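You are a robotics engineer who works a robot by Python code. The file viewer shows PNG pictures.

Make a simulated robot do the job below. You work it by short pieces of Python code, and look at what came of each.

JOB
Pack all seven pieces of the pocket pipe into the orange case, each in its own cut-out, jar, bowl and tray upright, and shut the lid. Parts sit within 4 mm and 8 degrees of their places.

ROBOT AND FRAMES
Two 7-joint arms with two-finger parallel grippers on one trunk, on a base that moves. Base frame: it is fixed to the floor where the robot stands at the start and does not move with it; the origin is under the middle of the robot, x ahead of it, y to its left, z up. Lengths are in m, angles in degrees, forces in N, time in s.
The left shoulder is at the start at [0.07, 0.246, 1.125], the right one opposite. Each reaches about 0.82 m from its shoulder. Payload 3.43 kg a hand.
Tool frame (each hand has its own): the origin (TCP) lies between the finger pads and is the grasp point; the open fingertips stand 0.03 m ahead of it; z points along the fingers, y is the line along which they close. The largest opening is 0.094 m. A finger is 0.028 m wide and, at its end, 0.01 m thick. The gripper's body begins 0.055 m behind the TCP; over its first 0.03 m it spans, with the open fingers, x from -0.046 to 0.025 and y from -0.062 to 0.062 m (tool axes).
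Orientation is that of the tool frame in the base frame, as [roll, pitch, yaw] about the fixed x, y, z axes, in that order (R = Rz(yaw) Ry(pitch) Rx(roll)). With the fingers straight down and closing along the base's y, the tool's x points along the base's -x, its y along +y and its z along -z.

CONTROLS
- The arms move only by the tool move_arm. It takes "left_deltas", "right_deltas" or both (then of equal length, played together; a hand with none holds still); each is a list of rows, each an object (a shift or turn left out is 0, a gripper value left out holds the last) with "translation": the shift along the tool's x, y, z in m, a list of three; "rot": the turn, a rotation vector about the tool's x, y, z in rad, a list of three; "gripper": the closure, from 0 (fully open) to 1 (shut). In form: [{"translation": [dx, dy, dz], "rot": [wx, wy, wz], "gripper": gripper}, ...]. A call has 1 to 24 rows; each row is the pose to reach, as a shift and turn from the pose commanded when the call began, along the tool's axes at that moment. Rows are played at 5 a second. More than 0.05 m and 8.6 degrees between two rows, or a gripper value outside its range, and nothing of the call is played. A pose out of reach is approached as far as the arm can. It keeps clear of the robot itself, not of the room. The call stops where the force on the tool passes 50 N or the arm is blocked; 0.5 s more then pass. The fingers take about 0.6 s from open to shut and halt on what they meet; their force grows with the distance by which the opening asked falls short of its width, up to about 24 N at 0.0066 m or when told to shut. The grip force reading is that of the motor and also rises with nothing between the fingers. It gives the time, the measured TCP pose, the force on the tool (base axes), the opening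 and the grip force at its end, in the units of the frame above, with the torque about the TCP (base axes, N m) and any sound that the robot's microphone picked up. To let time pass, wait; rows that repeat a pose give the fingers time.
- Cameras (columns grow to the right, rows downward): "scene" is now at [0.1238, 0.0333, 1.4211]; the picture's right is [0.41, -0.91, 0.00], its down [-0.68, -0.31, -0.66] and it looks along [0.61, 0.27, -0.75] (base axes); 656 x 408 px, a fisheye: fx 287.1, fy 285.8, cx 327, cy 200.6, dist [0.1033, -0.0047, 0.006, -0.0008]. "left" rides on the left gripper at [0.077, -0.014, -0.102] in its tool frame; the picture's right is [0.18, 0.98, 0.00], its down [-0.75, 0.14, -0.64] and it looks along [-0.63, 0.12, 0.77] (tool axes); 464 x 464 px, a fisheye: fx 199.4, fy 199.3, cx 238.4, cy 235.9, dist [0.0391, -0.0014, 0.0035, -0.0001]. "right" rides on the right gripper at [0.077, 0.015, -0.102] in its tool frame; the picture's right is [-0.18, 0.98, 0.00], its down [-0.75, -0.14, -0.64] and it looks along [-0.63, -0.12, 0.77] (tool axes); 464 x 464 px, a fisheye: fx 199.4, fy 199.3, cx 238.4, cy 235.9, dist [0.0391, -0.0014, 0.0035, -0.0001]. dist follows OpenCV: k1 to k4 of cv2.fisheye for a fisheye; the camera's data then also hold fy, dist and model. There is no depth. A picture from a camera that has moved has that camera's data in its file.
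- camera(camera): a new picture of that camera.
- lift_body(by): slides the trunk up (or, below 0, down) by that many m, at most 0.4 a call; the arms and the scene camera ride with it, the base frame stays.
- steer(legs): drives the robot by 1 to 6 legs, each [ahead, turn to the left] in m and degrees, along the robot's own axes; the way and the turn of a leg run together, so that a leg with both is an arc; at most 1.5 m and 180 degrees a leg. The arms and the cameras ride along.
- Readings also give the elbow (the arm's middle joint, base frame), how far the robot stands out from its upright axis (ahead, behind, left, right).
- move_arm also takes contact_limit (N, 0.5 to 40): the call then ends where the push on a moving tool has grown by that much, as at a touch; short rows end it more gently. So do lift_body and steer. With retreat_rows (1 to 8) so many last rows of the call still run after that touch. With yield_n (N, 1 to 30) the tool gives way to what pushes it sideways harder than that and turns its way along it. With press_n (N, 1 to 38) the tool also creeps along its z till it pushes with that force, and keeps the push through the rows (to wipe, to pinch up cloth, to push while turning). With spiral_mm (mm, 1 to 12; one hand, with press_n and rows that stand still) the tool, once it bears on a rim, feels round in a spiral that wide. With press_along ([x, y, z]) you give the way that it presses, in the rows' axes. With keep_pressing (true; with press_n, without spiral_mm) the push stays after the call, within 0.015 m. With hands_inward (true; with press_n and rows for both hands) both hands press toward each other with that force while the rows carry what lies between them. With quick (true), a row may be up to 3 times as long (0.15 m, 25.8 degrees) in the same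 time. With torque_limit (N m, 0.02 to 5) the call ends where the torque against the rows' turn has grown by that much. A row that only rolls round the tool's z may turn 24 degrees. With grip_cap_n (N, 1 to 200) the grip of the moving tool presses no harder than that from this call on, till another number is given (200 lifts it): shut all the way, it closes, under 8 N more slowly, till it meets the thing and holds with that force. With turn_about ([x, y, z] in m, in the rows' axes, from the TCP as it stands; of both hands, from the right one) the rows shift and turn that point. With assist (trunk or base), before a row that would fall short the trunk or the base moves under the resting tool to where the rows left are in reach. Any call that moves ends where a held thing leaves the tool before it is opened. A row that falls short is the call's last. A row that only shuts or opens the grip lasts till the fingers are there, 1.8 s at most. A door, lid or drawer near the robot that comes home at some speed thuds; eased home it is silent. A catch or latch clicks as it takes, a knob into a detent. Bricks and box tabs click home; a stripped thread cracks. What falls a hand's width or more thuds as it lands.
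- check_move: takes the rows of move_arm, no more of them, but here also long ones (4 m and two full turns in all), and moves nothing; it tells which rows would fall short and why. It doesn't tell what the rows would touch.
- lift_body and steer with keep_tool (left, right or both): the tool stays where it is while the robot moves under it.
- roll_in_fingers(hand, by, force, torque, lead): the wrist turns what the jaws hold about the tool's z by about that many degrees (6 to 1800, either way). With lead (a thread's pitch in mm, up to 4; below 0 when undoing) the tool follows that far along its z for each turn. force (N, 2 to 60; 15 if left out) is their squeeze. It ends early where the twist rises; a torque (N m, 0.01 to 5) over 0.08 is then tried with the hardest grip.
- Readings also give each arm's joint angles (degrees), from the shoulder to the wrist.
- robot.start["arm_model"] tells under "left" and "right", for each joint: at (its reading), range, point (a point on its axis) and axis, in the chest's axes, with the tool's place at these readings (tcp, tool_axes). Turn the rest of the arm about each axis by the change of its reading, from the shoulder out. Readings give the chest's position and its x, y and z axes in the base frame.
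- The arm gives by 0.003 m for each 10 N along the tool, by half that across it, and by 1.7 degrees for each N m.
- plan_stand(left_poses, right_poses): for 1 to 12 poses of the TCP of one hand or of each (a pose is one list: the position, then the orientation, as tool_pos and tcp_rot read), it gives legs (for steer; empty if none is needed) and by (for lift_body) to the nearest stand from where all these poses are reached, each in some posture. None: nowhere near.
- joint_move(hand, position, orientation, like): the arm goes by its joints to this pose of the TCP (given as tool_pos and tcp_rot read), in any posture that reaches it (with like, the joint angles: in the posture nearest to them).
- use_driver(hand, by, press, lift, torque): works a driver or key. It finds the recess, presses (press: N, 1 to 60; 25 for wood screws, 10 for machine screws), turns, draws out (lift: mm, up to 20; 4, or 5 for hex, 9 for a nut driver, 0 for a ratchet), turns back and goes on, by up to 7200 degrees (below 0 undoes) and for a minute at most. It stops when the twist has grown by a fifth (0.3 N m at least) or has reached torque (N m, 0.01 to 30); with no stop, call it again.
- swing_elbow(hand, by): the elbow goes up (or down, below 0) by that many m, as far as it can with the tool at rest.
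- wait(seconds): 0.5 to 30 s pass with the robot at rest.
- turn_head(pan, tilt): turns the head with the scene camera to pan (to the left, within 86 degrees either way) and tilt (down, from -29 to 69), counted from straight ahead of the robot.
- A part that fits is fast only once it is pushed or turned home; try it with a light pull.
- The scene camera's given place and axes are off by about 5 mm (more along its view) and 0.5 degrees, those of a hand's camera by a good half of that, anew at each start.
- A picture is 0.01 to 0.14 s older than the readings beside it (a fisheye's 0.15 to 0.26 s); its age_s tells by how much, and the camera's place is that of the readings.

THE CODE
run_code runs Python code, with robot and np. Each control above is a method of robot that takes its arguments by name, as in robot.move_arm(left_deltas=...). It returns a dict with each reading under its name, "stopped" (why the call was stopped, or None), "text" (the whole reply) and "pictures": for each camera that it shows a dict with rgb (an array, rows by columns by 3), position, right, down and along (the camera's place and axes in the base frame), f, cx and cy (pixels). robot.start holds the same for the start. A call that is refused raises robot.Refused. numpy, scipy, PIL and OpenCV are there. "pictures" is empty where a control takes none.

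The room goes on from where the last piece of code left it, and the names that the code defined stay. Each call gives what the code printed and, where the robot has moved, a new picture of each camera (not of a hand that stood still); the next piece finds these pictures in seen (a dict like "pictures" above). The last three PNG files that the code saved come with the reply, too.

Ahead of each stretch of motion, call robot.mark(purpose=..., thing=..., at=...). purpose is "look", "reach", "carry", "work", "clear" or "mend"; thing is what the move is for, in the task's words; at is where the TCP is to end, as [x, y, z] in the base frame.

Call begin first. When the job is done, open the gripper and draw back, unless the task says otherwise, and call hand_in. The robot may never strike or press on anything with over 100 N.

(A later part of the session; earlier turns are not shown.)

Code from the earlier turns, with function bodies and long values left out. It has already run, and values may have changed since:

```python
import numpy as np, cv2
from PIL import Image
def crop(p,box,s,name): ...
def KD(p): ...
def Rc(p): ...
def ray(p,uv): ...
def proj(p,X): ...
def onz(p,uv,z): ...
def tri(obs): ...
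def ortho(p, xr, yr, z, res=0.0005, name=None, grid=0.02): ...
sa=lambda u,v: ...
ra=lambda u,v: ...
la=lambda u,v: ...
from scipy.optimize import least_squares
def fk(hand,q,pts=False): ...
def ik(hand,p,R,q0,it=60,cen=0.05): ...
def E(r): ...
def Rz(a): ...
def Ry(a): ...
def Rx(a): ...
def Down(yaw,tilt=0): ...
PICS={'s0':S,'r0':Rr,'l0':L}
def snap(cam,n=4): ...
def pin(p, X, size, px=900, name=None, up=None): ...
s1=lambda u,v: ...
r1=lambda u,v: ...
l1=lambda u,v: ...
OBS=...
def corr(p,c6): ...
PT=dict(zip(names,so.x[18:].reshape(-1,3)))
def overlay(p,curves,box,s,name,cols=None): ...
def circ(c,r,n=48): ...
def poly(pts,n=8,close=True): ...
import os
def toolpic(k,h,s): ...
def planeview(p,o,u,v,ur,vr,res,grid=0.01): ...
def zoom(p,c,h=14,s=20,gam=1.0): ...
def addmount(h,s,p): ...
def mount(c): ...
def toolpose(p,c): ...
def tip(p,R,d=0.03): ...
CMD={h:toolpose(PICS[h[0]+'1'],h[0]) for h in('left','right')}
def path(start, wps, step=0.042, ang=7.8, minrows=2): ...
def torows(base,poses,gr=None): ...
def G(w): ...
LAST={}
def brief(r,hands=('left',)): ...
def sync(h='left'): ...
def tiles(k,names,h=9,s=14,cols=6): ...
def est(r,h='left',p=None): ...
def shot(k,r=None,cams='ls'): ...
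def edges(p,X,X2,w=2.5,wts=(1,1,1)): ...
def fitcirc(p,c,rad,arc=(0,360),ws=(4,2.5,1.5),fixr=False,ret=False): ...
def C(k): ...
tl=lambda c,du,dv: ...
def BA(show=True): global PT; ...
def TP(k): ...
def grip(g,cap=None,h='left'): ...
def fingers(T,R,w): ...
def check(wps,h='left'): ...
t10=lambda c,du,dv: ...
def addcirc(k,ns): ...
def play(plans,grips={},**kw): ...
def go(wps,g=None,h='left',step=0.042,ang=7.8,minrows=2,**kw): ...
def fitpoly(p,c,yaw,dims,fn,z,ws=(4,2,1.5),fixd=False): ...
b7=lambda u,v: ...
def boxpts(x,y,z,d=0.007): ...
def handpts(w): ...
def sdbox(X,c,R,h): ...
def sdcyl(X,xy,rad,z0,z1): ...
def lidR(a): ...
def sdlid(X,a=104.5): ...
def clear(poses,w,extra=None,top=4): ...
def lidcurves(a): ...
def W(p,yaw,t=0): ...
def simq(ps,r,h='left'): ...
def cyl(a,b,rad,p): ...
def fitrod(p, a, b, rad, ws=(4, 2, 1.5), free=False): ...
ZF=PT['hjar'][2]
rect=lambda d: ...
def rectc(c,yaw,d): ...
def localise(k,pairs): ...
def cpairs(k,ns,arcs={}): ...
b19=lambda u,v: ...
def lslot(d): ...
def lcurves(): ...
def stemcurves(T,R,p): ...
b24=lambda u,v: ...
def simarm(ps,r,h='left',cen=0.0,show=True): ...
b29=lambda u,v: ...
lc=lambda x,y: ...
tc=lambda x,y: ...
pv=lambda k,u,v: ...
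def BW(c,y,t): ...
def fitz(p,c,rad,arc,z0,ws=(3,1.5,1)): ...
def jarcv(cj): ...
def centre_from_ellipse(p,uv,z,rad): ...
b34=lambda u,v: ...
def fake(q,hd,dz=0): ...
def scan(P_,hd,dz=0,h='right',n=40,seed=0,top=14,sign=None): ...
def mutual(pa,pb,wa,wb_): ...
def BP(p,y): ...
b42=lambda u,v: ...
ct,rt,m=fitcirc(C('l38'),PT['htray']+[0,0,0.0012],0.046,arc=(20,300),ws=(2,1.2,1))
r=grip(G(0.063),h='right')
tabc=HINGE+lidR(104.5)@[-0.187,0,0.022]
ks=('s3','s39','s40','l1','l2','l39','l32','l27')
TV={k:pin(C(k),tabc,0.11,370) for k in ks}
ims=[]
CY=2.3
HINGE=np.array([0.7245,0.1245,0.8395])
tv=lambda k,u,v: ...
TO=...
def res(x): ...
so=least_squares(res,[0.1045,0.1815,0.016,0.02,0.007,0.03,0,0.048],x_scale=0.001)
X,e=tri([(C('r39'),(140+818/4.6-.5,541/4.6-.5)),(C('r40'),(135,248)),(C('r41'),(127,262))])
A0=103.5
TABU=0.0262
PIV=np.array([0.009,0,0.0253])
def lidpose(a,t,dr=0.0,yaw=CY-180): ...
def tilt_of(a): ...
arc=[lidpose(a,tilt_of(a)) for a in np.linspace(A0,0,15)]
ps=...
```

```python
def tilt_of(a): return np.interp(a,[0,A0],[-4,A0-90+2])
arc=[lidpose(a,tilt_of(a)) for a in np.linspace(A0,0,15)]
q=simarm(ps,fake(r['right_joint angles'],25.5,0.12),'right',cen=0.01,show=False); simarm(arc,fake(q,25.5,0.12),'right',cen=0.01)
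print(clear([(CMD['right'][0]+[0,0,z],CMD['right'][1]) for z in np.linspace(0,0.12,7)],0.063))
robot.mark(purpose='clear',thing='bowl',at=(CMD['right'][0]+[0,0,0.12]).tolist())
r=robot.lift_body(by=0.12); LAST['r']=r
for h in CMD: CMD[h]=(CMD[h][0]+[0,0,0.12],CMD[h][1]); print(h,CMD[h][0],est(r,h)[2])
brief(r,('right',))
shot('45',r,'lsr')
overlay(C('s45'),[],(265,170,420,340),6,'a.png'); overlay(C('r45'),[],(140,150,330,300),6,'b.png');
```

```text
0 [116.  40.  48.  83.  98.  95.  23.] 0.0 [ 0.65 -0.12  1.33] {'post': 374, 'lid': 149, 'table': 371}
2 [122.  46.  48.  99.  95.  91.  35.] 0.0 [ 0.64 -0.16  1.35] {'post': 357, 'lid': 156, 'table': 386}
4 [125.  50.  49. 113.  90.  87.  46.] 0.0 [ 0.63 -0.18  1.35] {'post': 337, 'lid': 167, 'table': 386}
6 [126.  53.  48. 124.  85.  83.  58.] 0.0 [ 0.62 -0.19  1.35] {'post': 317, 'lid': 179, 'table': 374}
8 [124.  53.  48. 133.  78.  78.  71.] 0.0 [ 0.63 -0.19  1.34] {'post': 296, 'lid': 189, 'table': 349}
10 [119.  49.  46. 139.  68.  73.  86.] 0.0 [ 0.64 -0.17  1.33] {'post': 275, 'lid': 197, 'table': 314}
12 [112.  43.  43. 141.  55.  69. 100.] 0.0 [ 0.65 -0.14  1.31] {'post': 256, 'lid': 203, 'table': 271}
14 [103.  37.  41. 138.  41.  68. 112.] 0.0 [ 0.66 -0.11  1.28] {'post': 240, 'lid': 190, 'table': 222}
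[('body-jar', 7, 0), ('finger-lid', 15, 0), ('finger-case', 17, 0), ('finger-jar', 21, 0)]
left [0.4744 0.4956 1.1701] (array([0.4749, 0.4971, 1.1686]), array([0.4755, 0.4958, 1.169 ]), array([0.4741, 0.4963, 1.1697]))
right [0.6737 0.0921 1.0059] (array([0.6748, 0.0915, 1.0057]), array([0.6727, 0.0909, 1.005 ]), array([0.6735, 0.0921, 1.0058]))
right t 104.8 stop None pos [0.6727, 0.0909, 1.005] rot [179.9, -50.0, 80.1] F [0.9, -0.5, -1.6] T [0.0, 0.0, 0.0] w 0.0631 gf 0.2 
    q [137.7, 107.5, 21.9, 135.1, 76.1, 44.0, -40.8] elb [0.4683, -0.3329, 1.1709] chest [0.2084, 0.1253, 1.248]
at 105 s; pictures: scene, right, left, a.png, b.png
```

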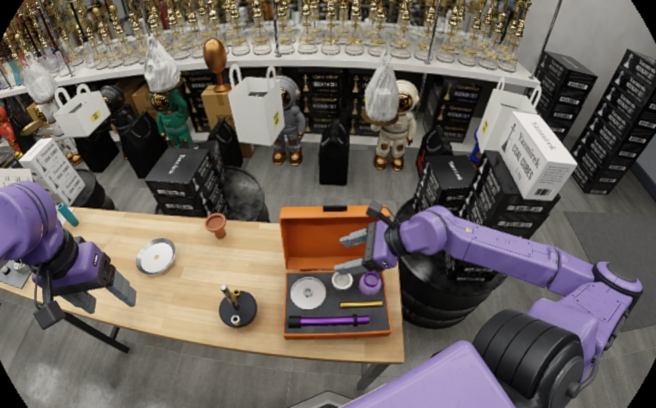

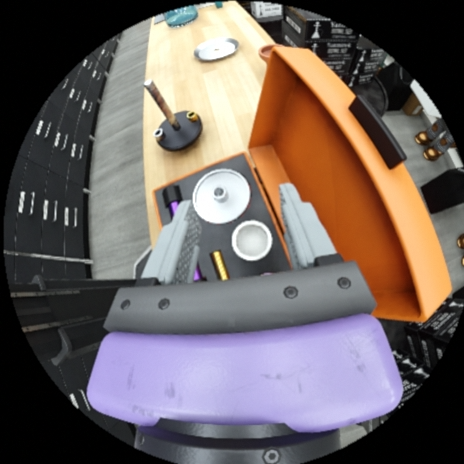

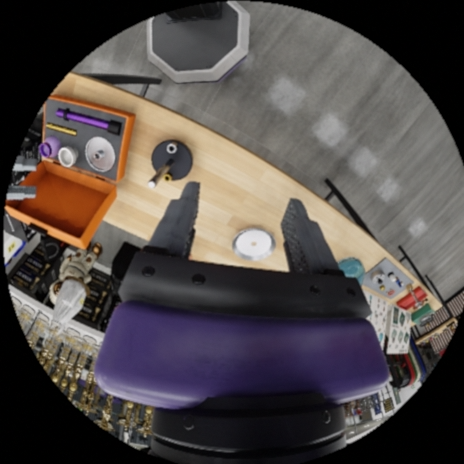

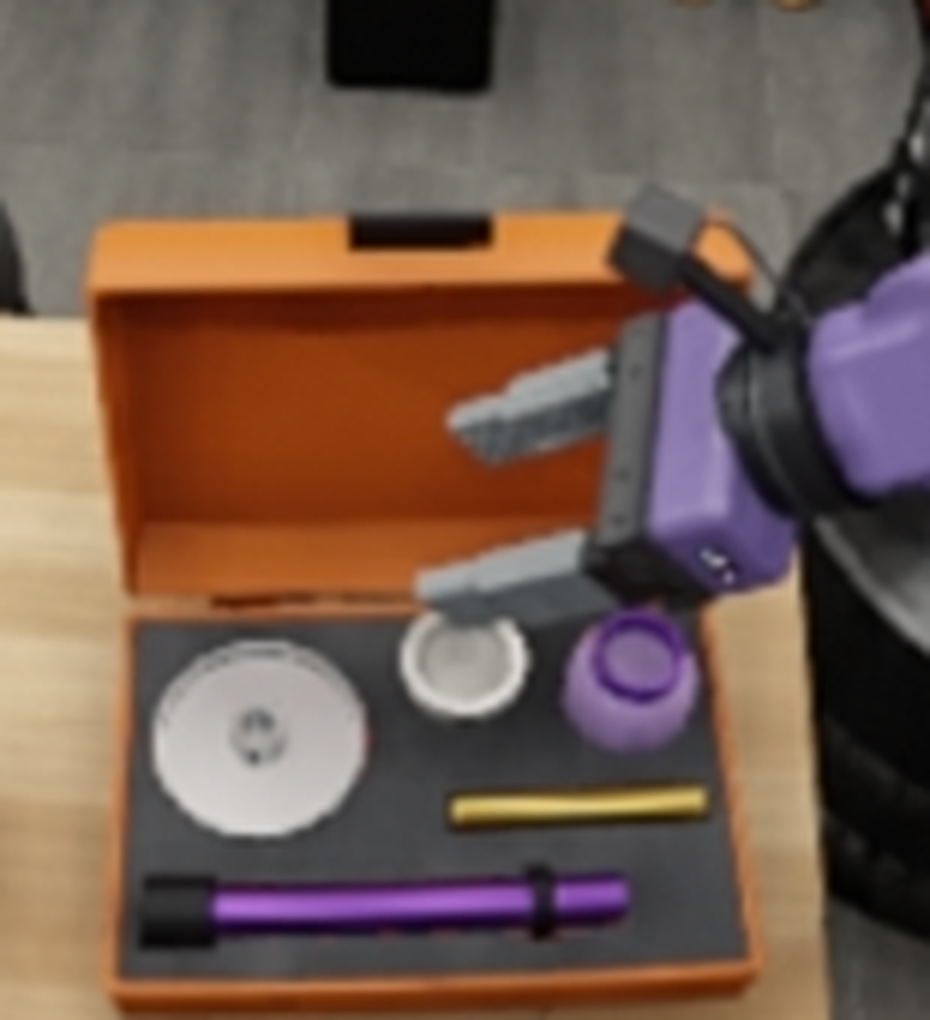

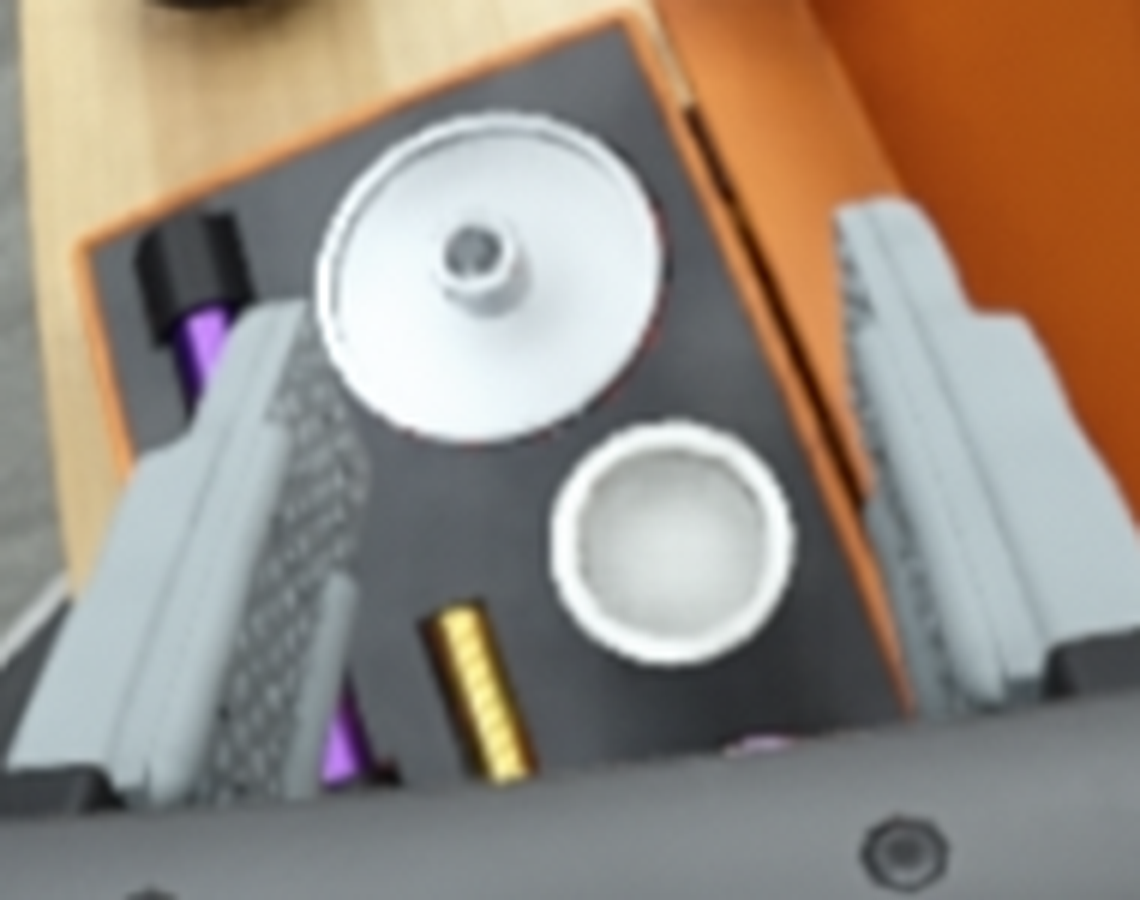

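```python
for n,c0,rad,arcs in(('bowl',PT['hbowl']+[0,0,0.034],0.026,{'r45':(0,360),'s45':(60,300),'l45':(0,360)}),('tray',ct,0.0463,{'r45':(0,360),'s45':(0,360),'l45':(0,360),'r44':(-40,220)})):
    ob=[]
    for k,a in arcs.items():
        c,rr,m=fitcirc(C(k),c0,rad,arc=a,ws=(2,1.2,1)); ob.append((C(k),proj(C(k),c))); print(n,k,((c-c0)*1000).round(1),round(rr,4),round(m,2))
    X,e=tri(ob); print(n,((X-c0)*1000).round(1),e)
def tabcurves(a,r0=0.183,hh=0.0132,u0=0.0235,th=0.006,hw=0.0292,yc=-0.0009):
    R=lidR(a); return [HINGE+poly([[-r0,yc+s*hw,u0],[-r0-hh,yc+s*hw,u0],[-r0-hh,yc+s*hw,u0+th],[-r0,yc+s*hw,u0+th]])@R.T for s in(-1,1)]+[HINGE+poly([[-r0-e,yc-hw,u0+f],[-r0-e,yc+hw,u0+f]],close=False)@R.T for e in(0,hh) for f in(0,th)]
Image.fromarray(np.hstack([overlay(C('r45'),x,(330,80,430,190),7,None) for x in(tabcurves(A0),[])])).save('a.png')
cv=[circ(PT['hbowl']+[0,0,0.034],0.0255),circ(PT['hjar']+[0,0,0.038],0.0197)]
Image.fromarray(np.hstack([overlay(C('s45'),cv,(325,258,390,308),11,None),overlay(C('l45'),cv,(30,128,95,178),11,None)])).save('b.png')
wp=[W([0.712,0.12,1.048],-135,-22),lidpose(A0,tilt_of(A0),0.032)]
ps=path(CMD['right'],wp); print(len(ps),clear(ps,0.078)); check(wp+arc,'right')
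```

```text
bowl r45 [0.2 0.8 0. ] 0.0265 0.1
bowl s45 [-1.7  1.2  0. ] 0.0271 0.09
bowl l45 [-0.7  5.2  0. ] 0.0269 0.11
bowl [ 0.8  1.5 -3.9] [[0.5, -0.2], [-0.2, -0.2], [-0.1, -0.4]]
tray r45 [-1.3  1.9  0. ] 0.0469 0.1
tray s45 [-0.2  0.4  0. ] 0.0468 0.1
tray l45 [1.3 1.4 0. ] 0.047 0.1
tray r44 [-1.2  4.5  0. ] 0.0435 0.18
tray [-0.6  1.6  2.1] [[0.2, -0.5], [-0.5, -0.2], [-0.3, -0.4], [0.4, 0.8]]
16 [('finger-lid', 19, 12), ('body-lid', 59, 0), ('neck-lid', 107, 0), ('wrist-lid', 118, 0)]
25 rows: every row is in reach
at 105 s; pictures: scene, a.png, b.png
```

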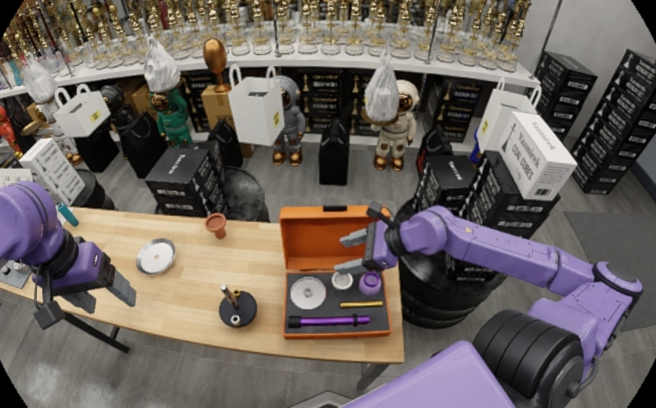

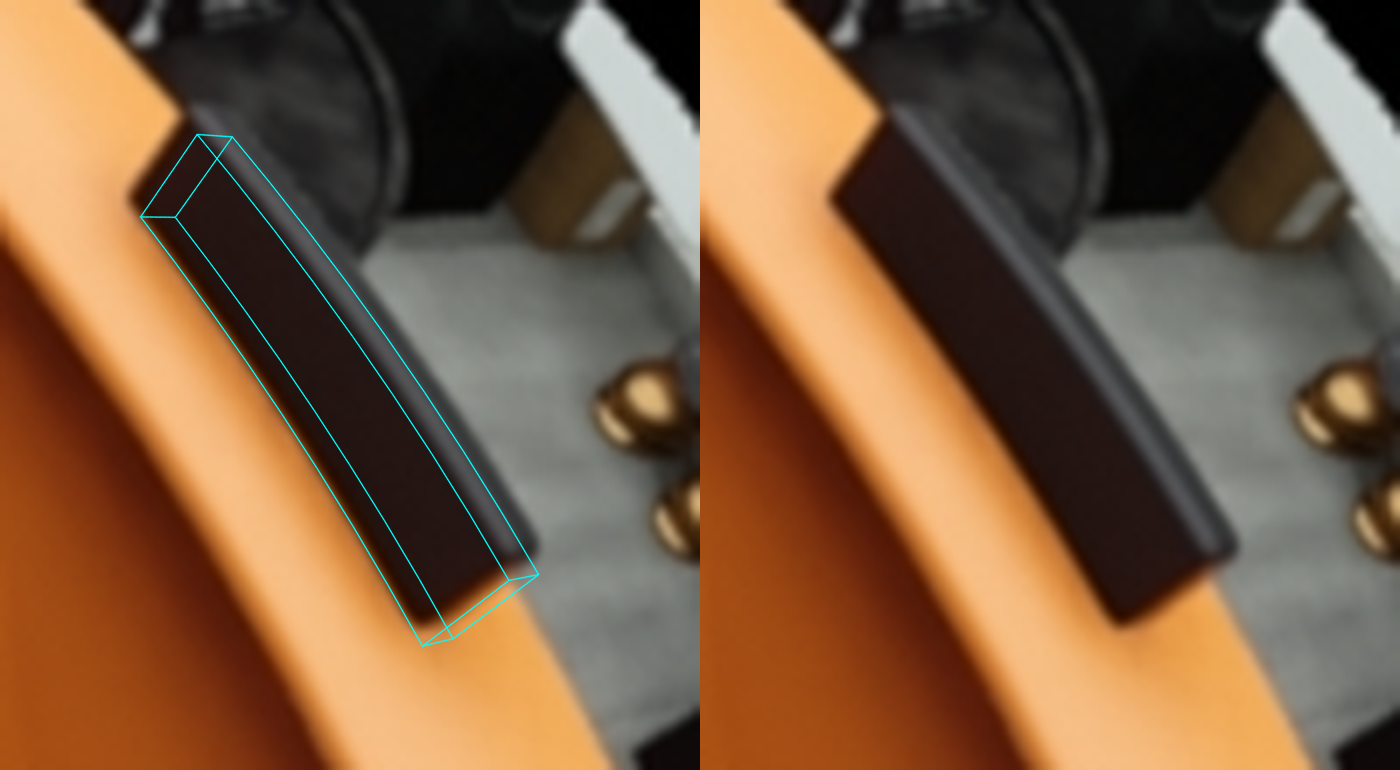

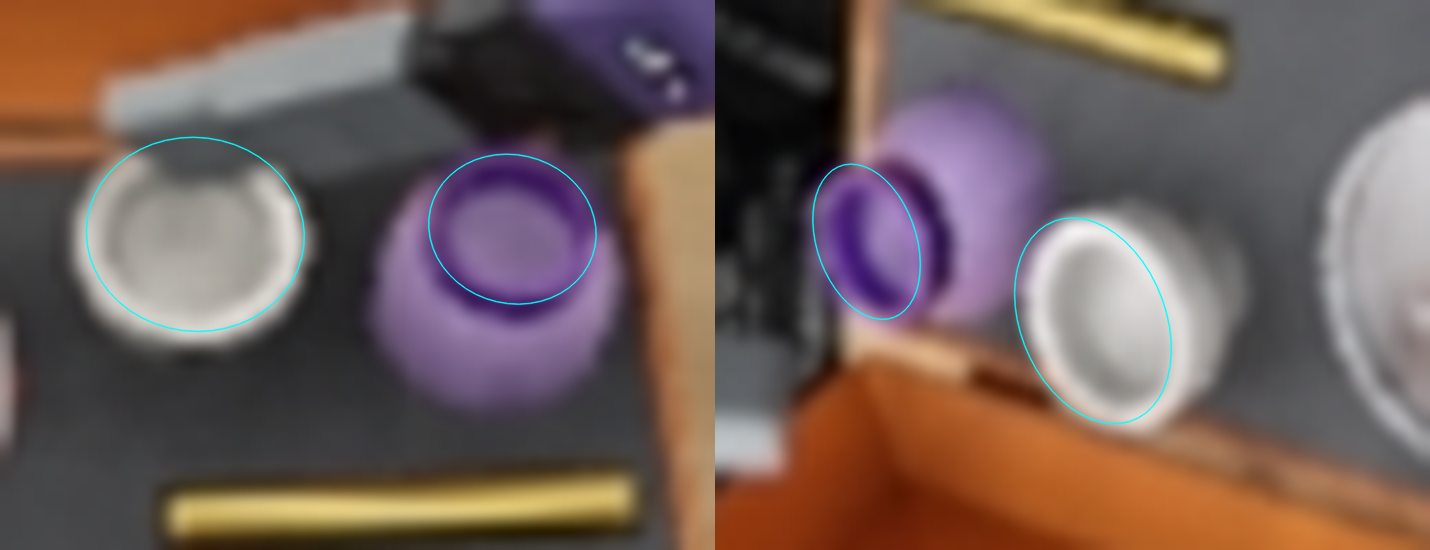

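```python
robot.mark(purpose='reach',thing='lid',at=arc[0][0].tolist())
r=go(wp,h='right',g=[None]*5+[G(0.078)])
shot('46',r,'srl')
T,R=TP('r46')
Image.fromarray(np.hstack([overlay(C('r46'),x,(165,110,315,260),4.7,None) for x in(tabcurves(A0)+fingers(T,R,r['right_width'])+lidcurves(A0),[])])).save('a.png')
Image.fromarray(np.hstack([overlay(C('s46'),x,(300,165,370,235),10,None) for x in(tabcurves(A0)+fingers(T,R,r['right_width']),[])])).save('b.png')
overlay(C('s46'),[],(275,255,400,345),9,'c.png');
```

```text
16 rows: every row is in reach
right t 108.3 stop None pos [0.7991, 0.1278, 1.0792] rot [-179.9, 15.3, 2.4] F [0.2, -0.1, 0.0] T [0.02, 0.02, -0.03] w 0.0782 gf 0.0 
    q [122.3, 37.1, 42.9, 81.9, 103.7, 96.1, 19.6] elb [0.6363, -0.1158, 1.3592] chest [0.2086, 0.1254, 1.248]
    cam-based [0.799  0.1275 1.0781] minus cmd [-1.2  0.6  0.6] [ 0.06 -0.17  0.11]
at 108 s; pictures: scene, right, a.png, b.png, c.png
```

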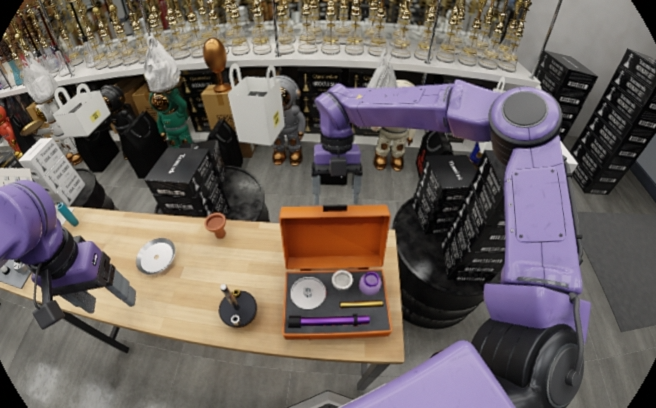

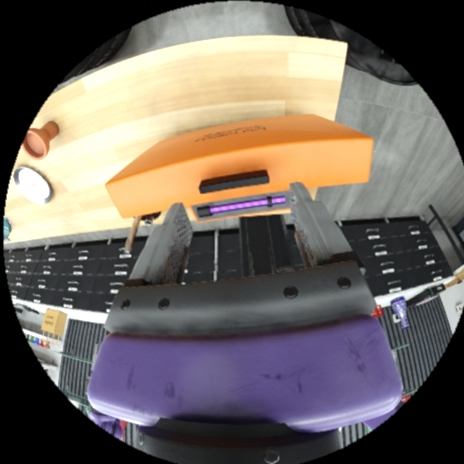

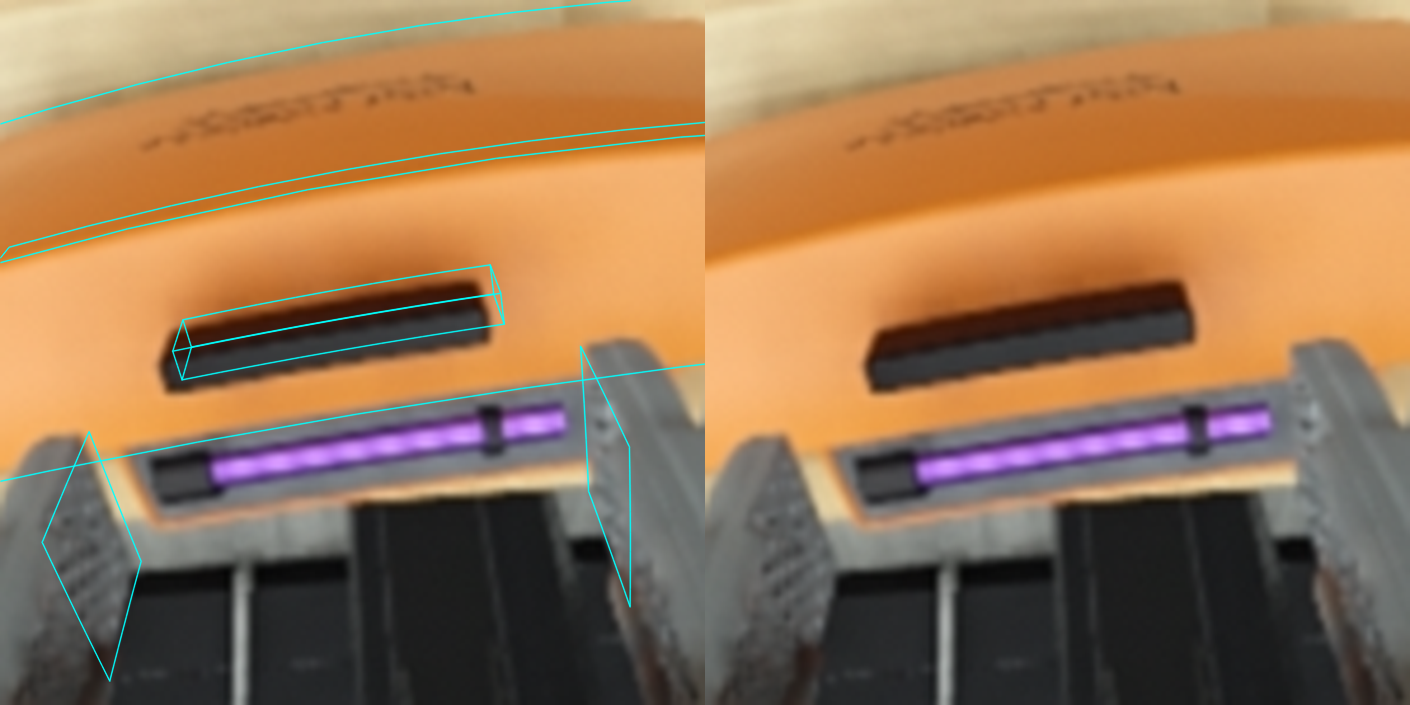

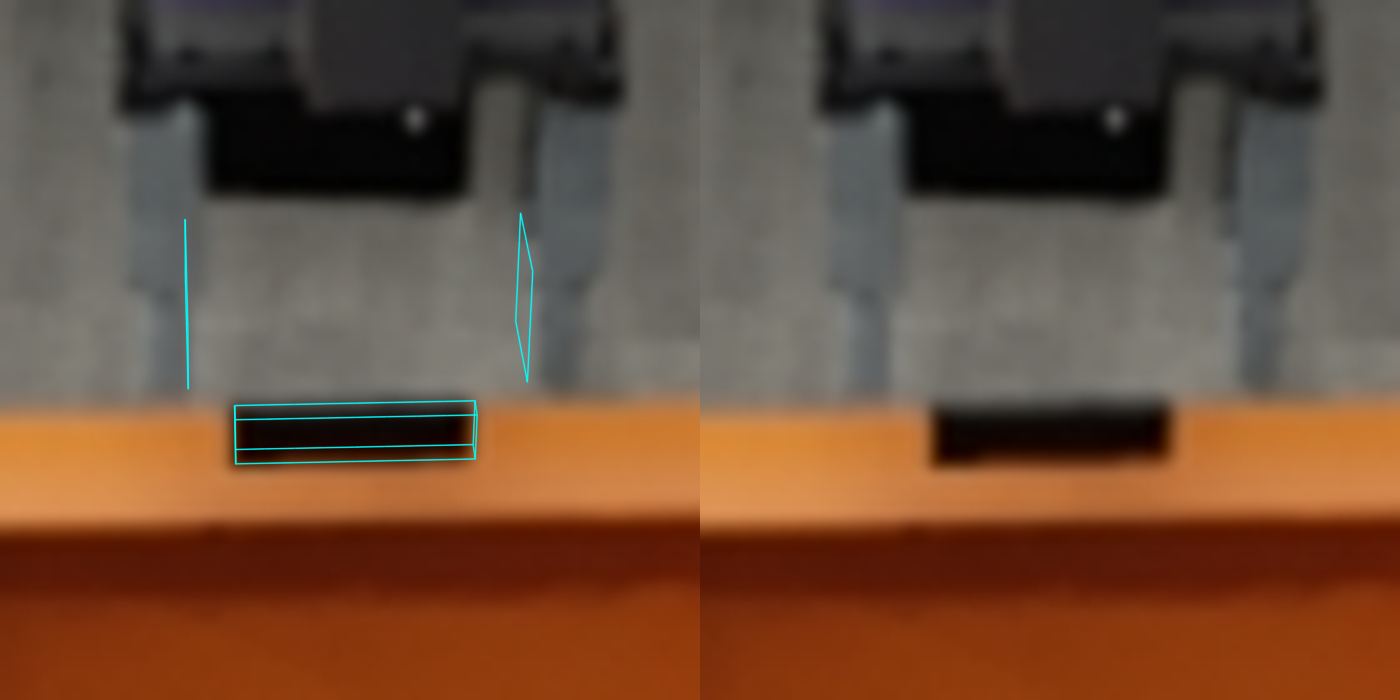

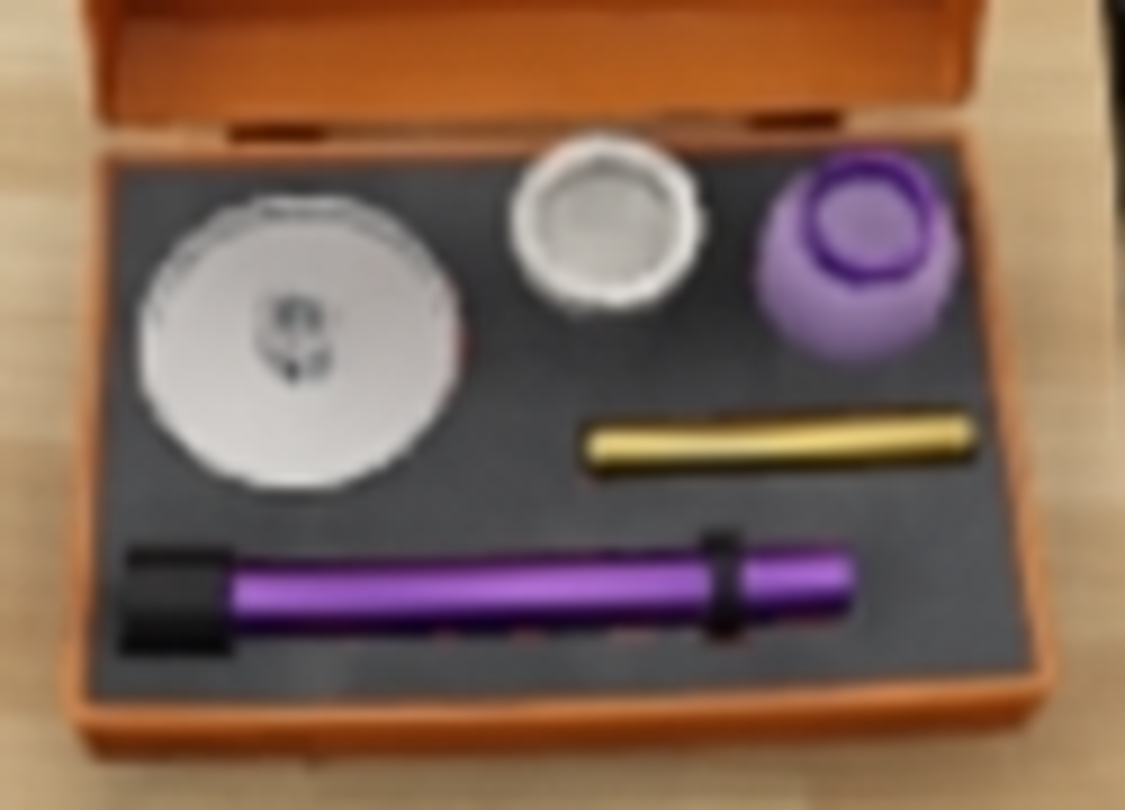

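```python
b46=lambda u,v:(165+(u+.5)/4.7-.5,110+(v+.5)/4.7-.5); b45=lambda u,v:(330+(u+.5)/7-.5,80+(v+.5)/7-.5)
TO2=[(k,c,tv(k,u,v),0.6) for k,c,u,v in TO]+[('r46',c,b46(u,v),1) for c,u,v in(((0,1,1),171,331),((0,1,-1),476,280),((1,1,1),158,361),((1,1,-1),488,308),((1,0,1),167,394),((1,0,-1),492,342))]+[('r45',c,b45(u,v),1) for c,u,v in(((0,0,1),128,198),((0,0,-1),420,629),((1,0,-1),513,567),((1,1,-1),542,552),((1,0,1),190,108))]
def res(x):
    r0,hh,u0,th,hw,yc=x; R=lidR(103); o=[]
    for k,(top,back,s),uv,w in TO2: o+=list(w*(proj(C(k),HINGE+R@[-r0-top*hh,yc+s*hw,u0+back*th])-uv))
    return o
so=least_squares(res,[0.183,0.013,0.022,0.006,0.03,0],x_scale=0.001); print(so.x,so.fun[-22:].round(1))
r0,hh,u0,th,hw,yc=so.x
# the lid's rim and top edges on the front wall, from the close picture
Rl=lidR(103); p=C('r46')
for n,uv in(('rim',b46(330,413)),('top',b46(330,187))):
    d=Rl.T@ray(p,uv); o=Rl.T@(p['position']-HINGE); print(n,o+d*(-r0-o[0])/d[0])
print(est(r,'right')[2],CMD['right'][0])
```

```text
[0.1844 0.0135 0.0237 0.0061 0.0294 0.0009] [ 0.3 -0.   1.5 -1.   0.8  0.8  1.2 -0.5  0.9 -0.1  1.1 -1.   0.1 -0.6 -0.4 -0.4 -1.1 -1.5 -0.7 -0.2 -0.7 -0. ]
rim [-0.1844  0.0048  0.0058]
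top [-0.1844 -0.0043  0.0514]
(array([0.799 , 0.1275, 1.0781]), array([0.7991, 0.1278, 1.0792]), array([0.7995, 0.1267, 1.0781])) [0.8002 0.1268 1.0775]
at 108 s; pictures: none, as the robot has not moved
```

```python
offc=np.array([0.001,-0.0005,-0.0009])
pv0=HINGE+lidR(103)@[-(r0+0.008),yc+0.0003,u0+th/2]
R0=Down(CY-180,15.5); g0=(pv0-R0@PIV+offc,R0)
robot.mark(purpose='reach',thing='lid',at=g0[0].tolist())
r=go([g0],h='right',step=0.02,contact_limit=4)
assert not r['stopped']
r=grip(1.0,10,h='right')
shot('47',r,'srl')
T,R=TP('r47')
cv=tabcurves(103,r0,hh,u0,th,hw,yc)+fingers(T,R,r['right_width'])
Image.fromarray(np.hstack([overlay(C('r47'),x,(175,135,305,255),5.4,None) for x in(cv,[])])).save('a.png')
Image.fromarray(np.hstack([overlay(C('s47'),x,(300,175,370,235),10,None) for x in(cv,[])])).save('b.png')
```

```text
3 rows: every row is in reach
right t 110.0 stop None pos [0.7944, 0.1267, 1.0472] rot [-179.9, 15.3, 2.4] F [-0.3, -0.6, -0.7] T [0.02, 0.01, -0.02] w 0.0782 gf 0.1 
    q [119.3, 37.7, 43.1, 83.6, 103.5, 91.6, 22.5] elb [0.6466, -0.1156, 1.3484] chest [0.2083, 0.1253, 1.248]
    cam-based [0.7931 0.1268 1.0466] minus cmd [ 0.2 -1.2 -0.2] [ 0.12 -0.15  0.07]
right t 111.3 stop None pos [0.7928, 0.1271, 1.0478] rot [-179.9, 15.2, 2.4] F [1.6, 0.9, 0.7] T [0.02, 0.0, -0.04] w 0.0598 gf 9.1 
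    q [119.3, 37.7, 43.2, 83.7, 103.5, 91.5, 22.7] elb [0.6466, -0.1156, 1.3484] chest [0.2086, 0.1253, 1.248]
    cam-based [0.793  0.1285 1.0483] minus cmd [0.1 0.6 1.5] [ 0.06 -0.27  0.17]
NOTE left_mean force [-0.06, -0.07, 0.13]
NOTE right_mean force [0.21, 0.13, 0.2]
at 111 s; pictures: scene, right, a.png, b.png
```

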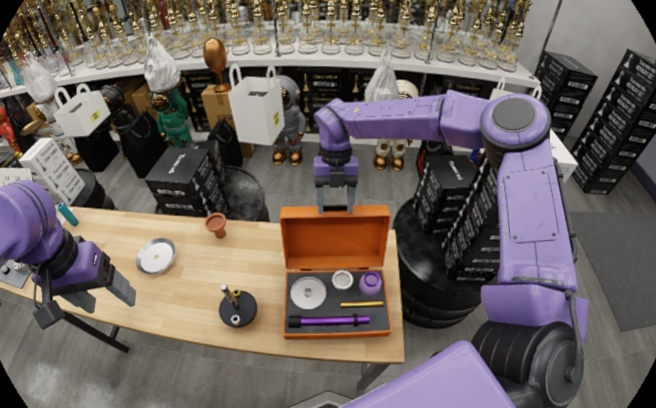

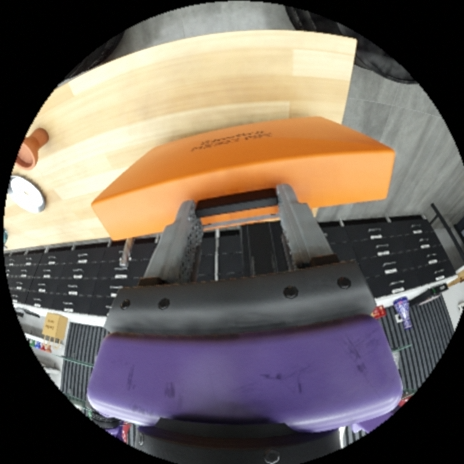

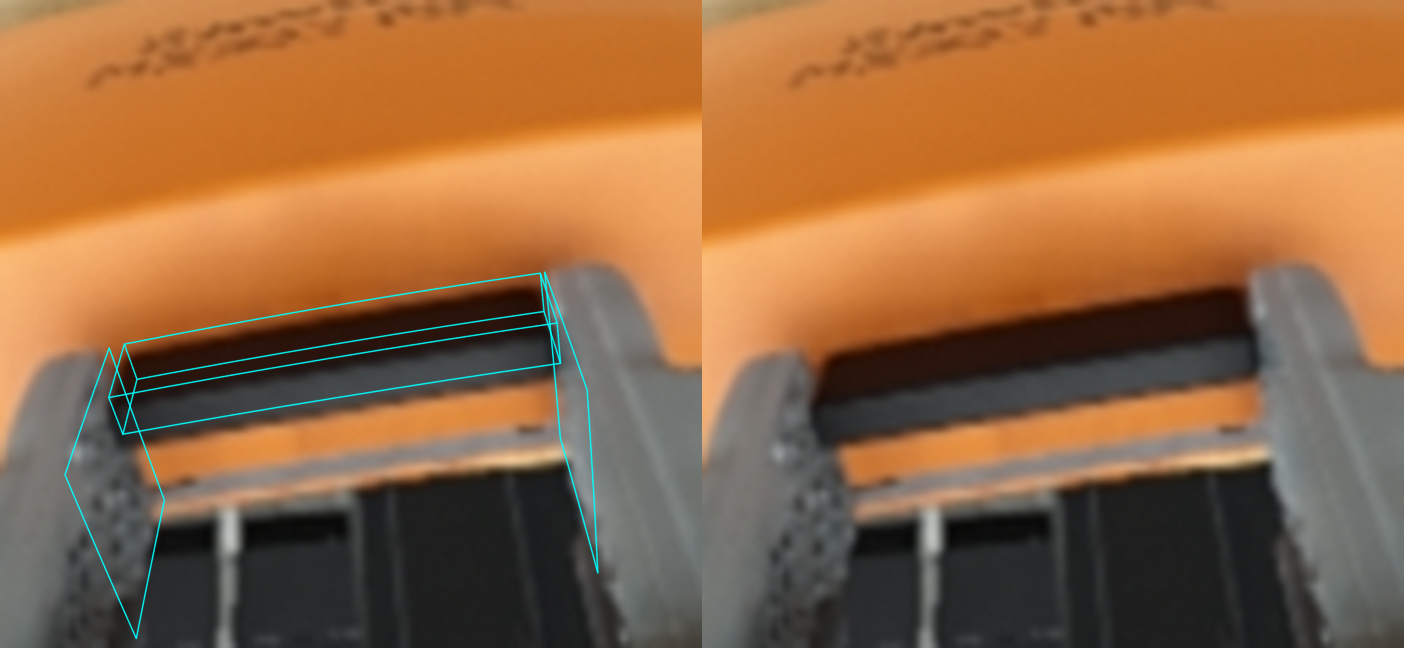

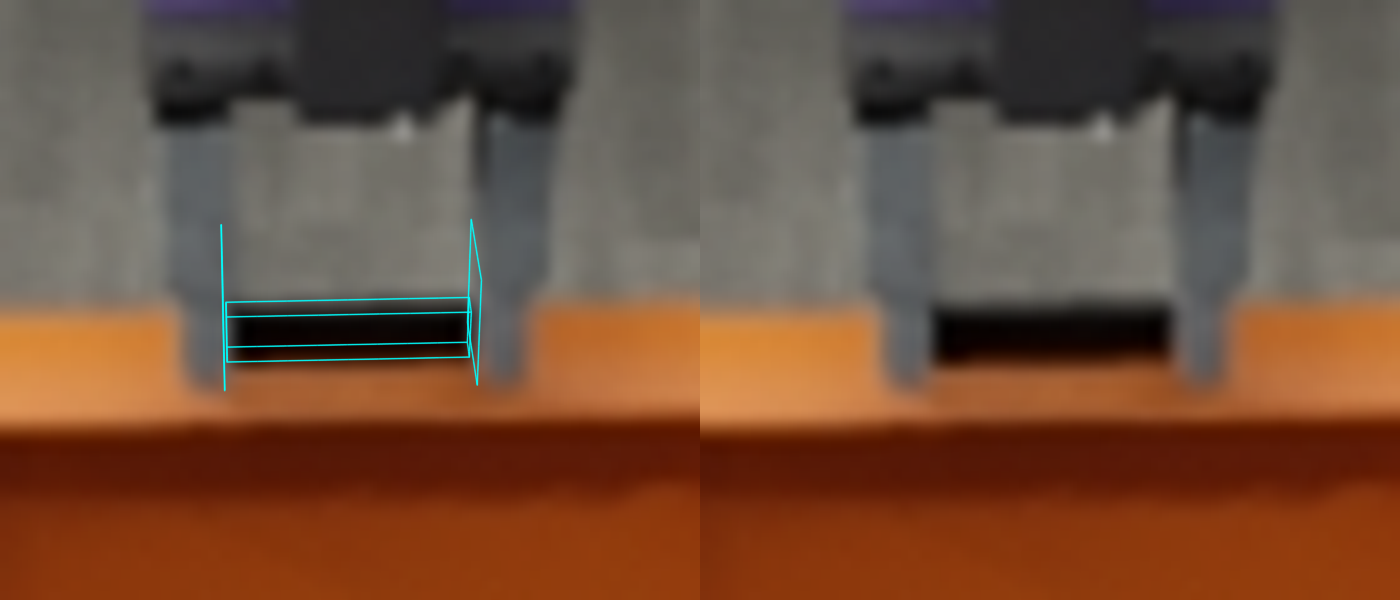

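```python
shot('48',None,'lsr')
ims=[np.array(Image.fromarray(PICS[c+'48']['rgb']).resize((int(PICS[c+'48']['rgb'].shape[1]*2),int(PICS[c+'48']['rgb'].shape[0]*2)),Image.LANCZOS)) for c in 'lsr']
for c,im in zip('lsr',ims): Image.fromarray(im).save(c+'48.png')
print(LAST['r']['text'])
```

```text
time: 111.3
left_tool_pos: [0.4744, 0.4968, 1.1703]
left_tcp_rot: [179.9, 0.0, -162.8]
left_force: [-0.8, 0.6, -0.4]
left_mean force: [-0.06, -0.07, 0.13]
left_torque: [0.0, -0.01, -0.02]
left_width: 0.0683
left_grasp_force: 0.0
left_joint angles: [120.0, 63.6, 77.9, 123.7, -31.6, -116.9, 90.4]
left_elbow: [0.1816, 0.6569, 1.3209]
right_tool_pos: [0.7928, 0.1271, 1.0478]
right_tcp_rot: [-179.9, 15.2, 2.4]
right_force: [1.6, 0.9, 0.7]
right_mean force: [0.21, 0.13, 0.2]
right_torque: [0.02, 0.0, -0.04]
right_width: 0.0598
right_grasp_force: 9.1
right_joint angles: [119.3, 37.7, 43.2, 83.7, 103.5, 91.5, 22.7]
right_elbow: [0.6466, -0.1156, 1.3484]
right joints allow a turn about the tool's z of: [150.0, -190.0]
trunk travel left (down, up): [-0.828, 0.012]
robot x, y, heading: [0.209, 0.1195, 25.4]
stands out: [0.645, 0.272, 0.561, 0.487]
chest position: [0.2086, 0.1253, 1.248]
chest axes: [[0.9023, 0.4312, -0.0004], [-0.4312, 0.9023, 0.0001], [0.0004, 0.0, 1.0]]
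head pan, tilt: [-25.0, 47.9]
at 111 s; pictures: l48.png, s48.png, r48.png
```

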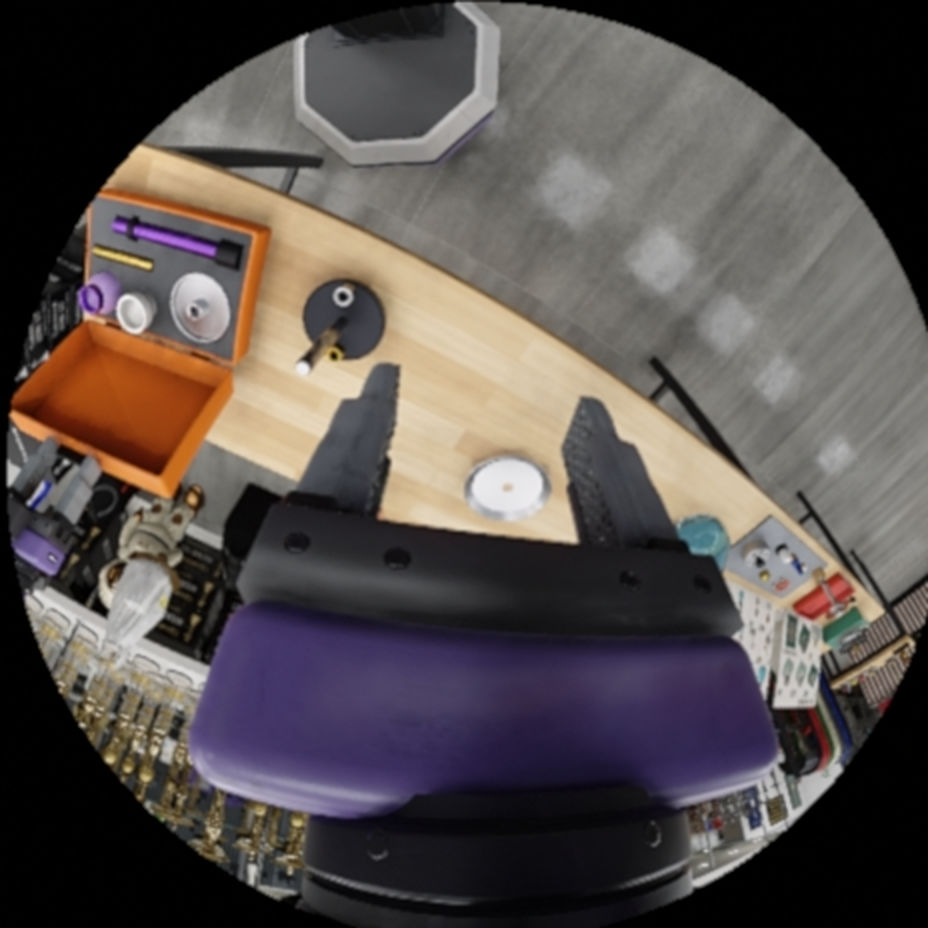

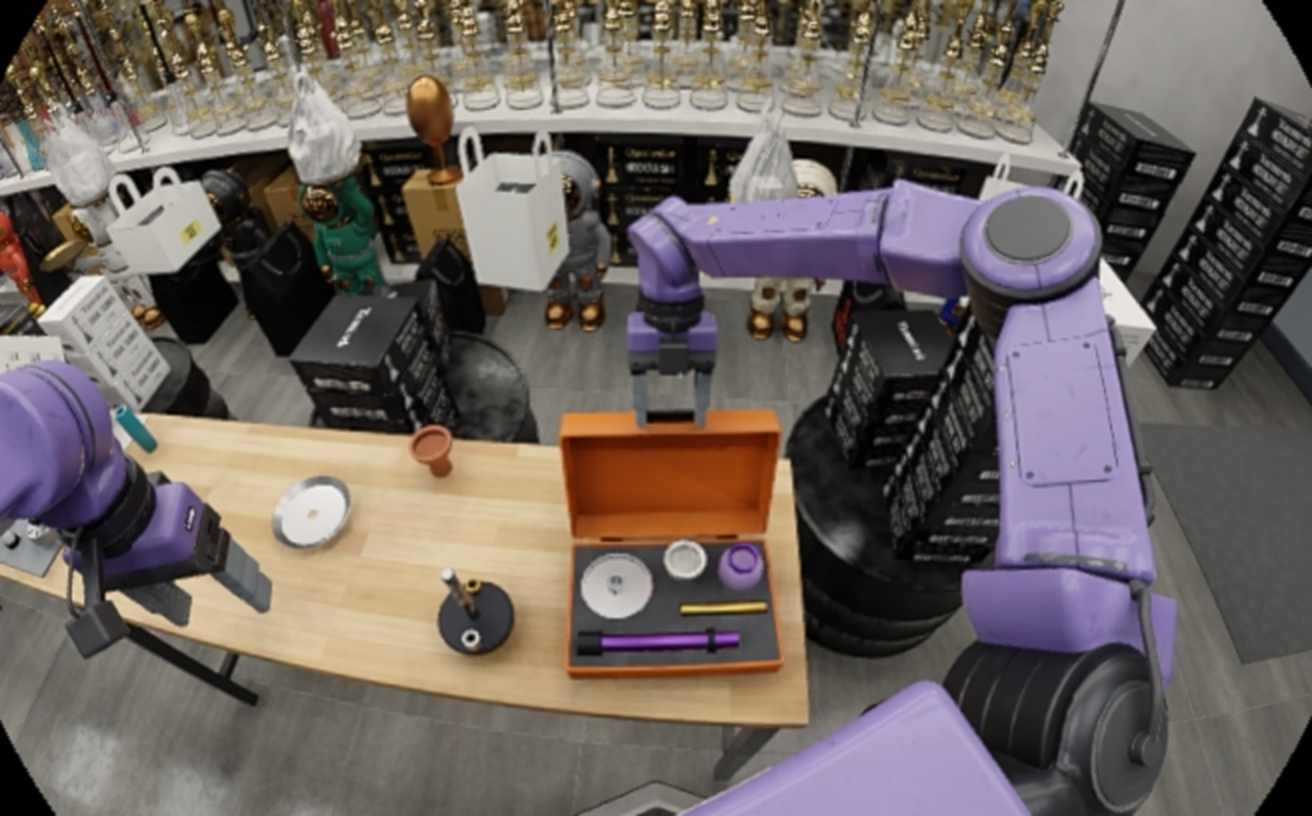

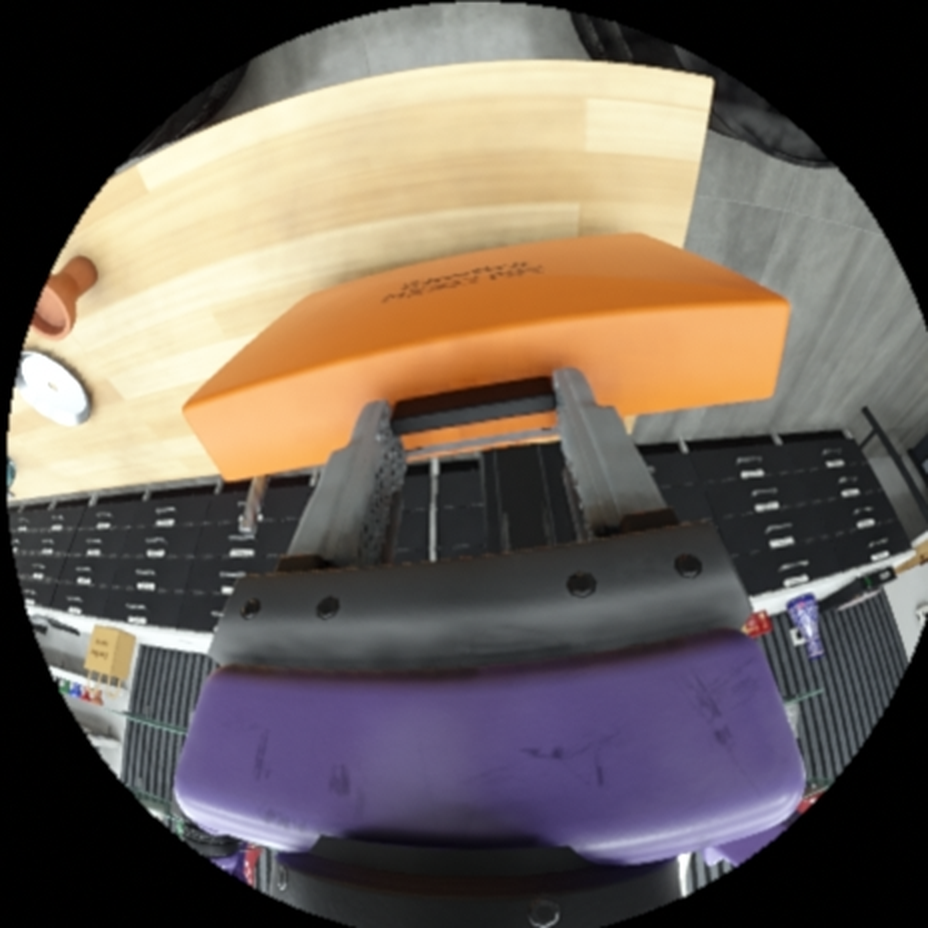

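```python
H2=HINGE+[0,0,0.0005]; PV=np.array([0.0078,0,0.0250]); AO=104.6
T0c,R0c=CMD['right']; pvr=T0c-offc+R0c@PV
loc=lidR(AO).T@(pvr-H2); print('pivot in lid frame',loc)
def lp(a,dr=None,dz=0):
    f=1-a/AO; t=15.5+(-4-15.5)*f; R=Down(CY-180,t)
    l=loc+[0.0013*f if dr is None else dr,0,0]
    return (H2+lidR(a)@l-R@PV+offc*(1-0.5*f)+[0,0,dz],R)
print(lp(AO)[0]-T0c, lp(0)[0], lp(0)[0]+lp(0)[1]@PV)
def arcrows(a0,a1,da=5.5,**k):
    n=2
    while True:
        w=np.array([min(1,0.3*(i+1),0.27*(n-i)) for i in range(n)])
        if w.sum()*da>=abs(a0-a1): break
        n+=1
    return [lp(a0+(a1-a0)*c,**k) for c in np.cumsum(w)/w.sum()]
rows=arcrows(AO,45); print(len(rows))
print(robot.check_move(right_deltas=torows(CMD['right'],rows))['text'])
robot.mark(purpose='work',thing='lid of the orange case',at=lp(0)[0].round(3).tolist())
r=play({'right':rows},{'right':None})
print(r['text'][:900])
shot('49',r,'lsr')
```

```text
pivot in lid frame [-0.1929  0.0012  0.0204]
[0. 0. 0.] [0.524  0.1174 0.8843] [0.5335 0.1178 0.8599]
14
every row is in reach
right t 114.5 stop None pos [0.5957, 0.1205, 1.0151] rot [-179.9, 4.3, 2.1] F [-2.4, -0.4, 3.3] T [0.0, -0.08, -0.01] w 0.0599 gf 9.3 
    q [131.6, 47.1, 39.5, 133.8, 85.4, 69.5, 73.4] elb [0.6189, -0.1718, 1.3687] chest [0.206, 0.1254, 1.2478]
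    cam-based [0.5976 0.119  1.015 ] minus cmd [-0.3 -1.2 -0.2] [ 0.14 -0.05 -0.08]
time: 114.5
left_tool_pos: [0.4733, 0.4962, 1.1703]
left_tcp_rot: [-180.0, 0.0, -162.8]
left_force: [-0.2, 0.7, 0.4]
left_torque: [-0.01, 0.01, 0.0]
left_width: 0.0683
left_grasp_force: 0.0
left_joint angles: [120.0, 63.6, 77.9, 123.7, -31.6, -116.9, 90.4]
left_elbow: [0.1816, 0.6569, 1.3209]
right_tool_pos: [0.5957, 0.1205, 1.0151]
right_tcp_rot: [-179.9, 4.3, 2.1]
right_force: [-2.4, -0.4, 3.3]
right_torque: [0.0, -0.08, -0.01]
right_width: 0.0599
right_grasp_force: 9.3
right_joint angles: [131.6, 47.1, 39.5, 133.8, 85.4, 69.5, 73.4]
right_elbow: [0.6189, -0.1718, 1.3687]
right joints allow a turn about the tool's z of: [100.0, -240.0]
trunk travel left (down, up): [-0.828, 0.012]
robot x, y, heading: [0.209, 0.1195, 25.4]
stands out: [0.455, 0.272, 0.562, 0.522]
chest position: [0.206, 0.1254, 1.2478]
chest axes: [[0.9023, 0.4311, 0.0006], [-0.4311, 0.9023, -0.0003], [-0.0007, 0.0, 1.
at 115 s; pictures: scene, right
```

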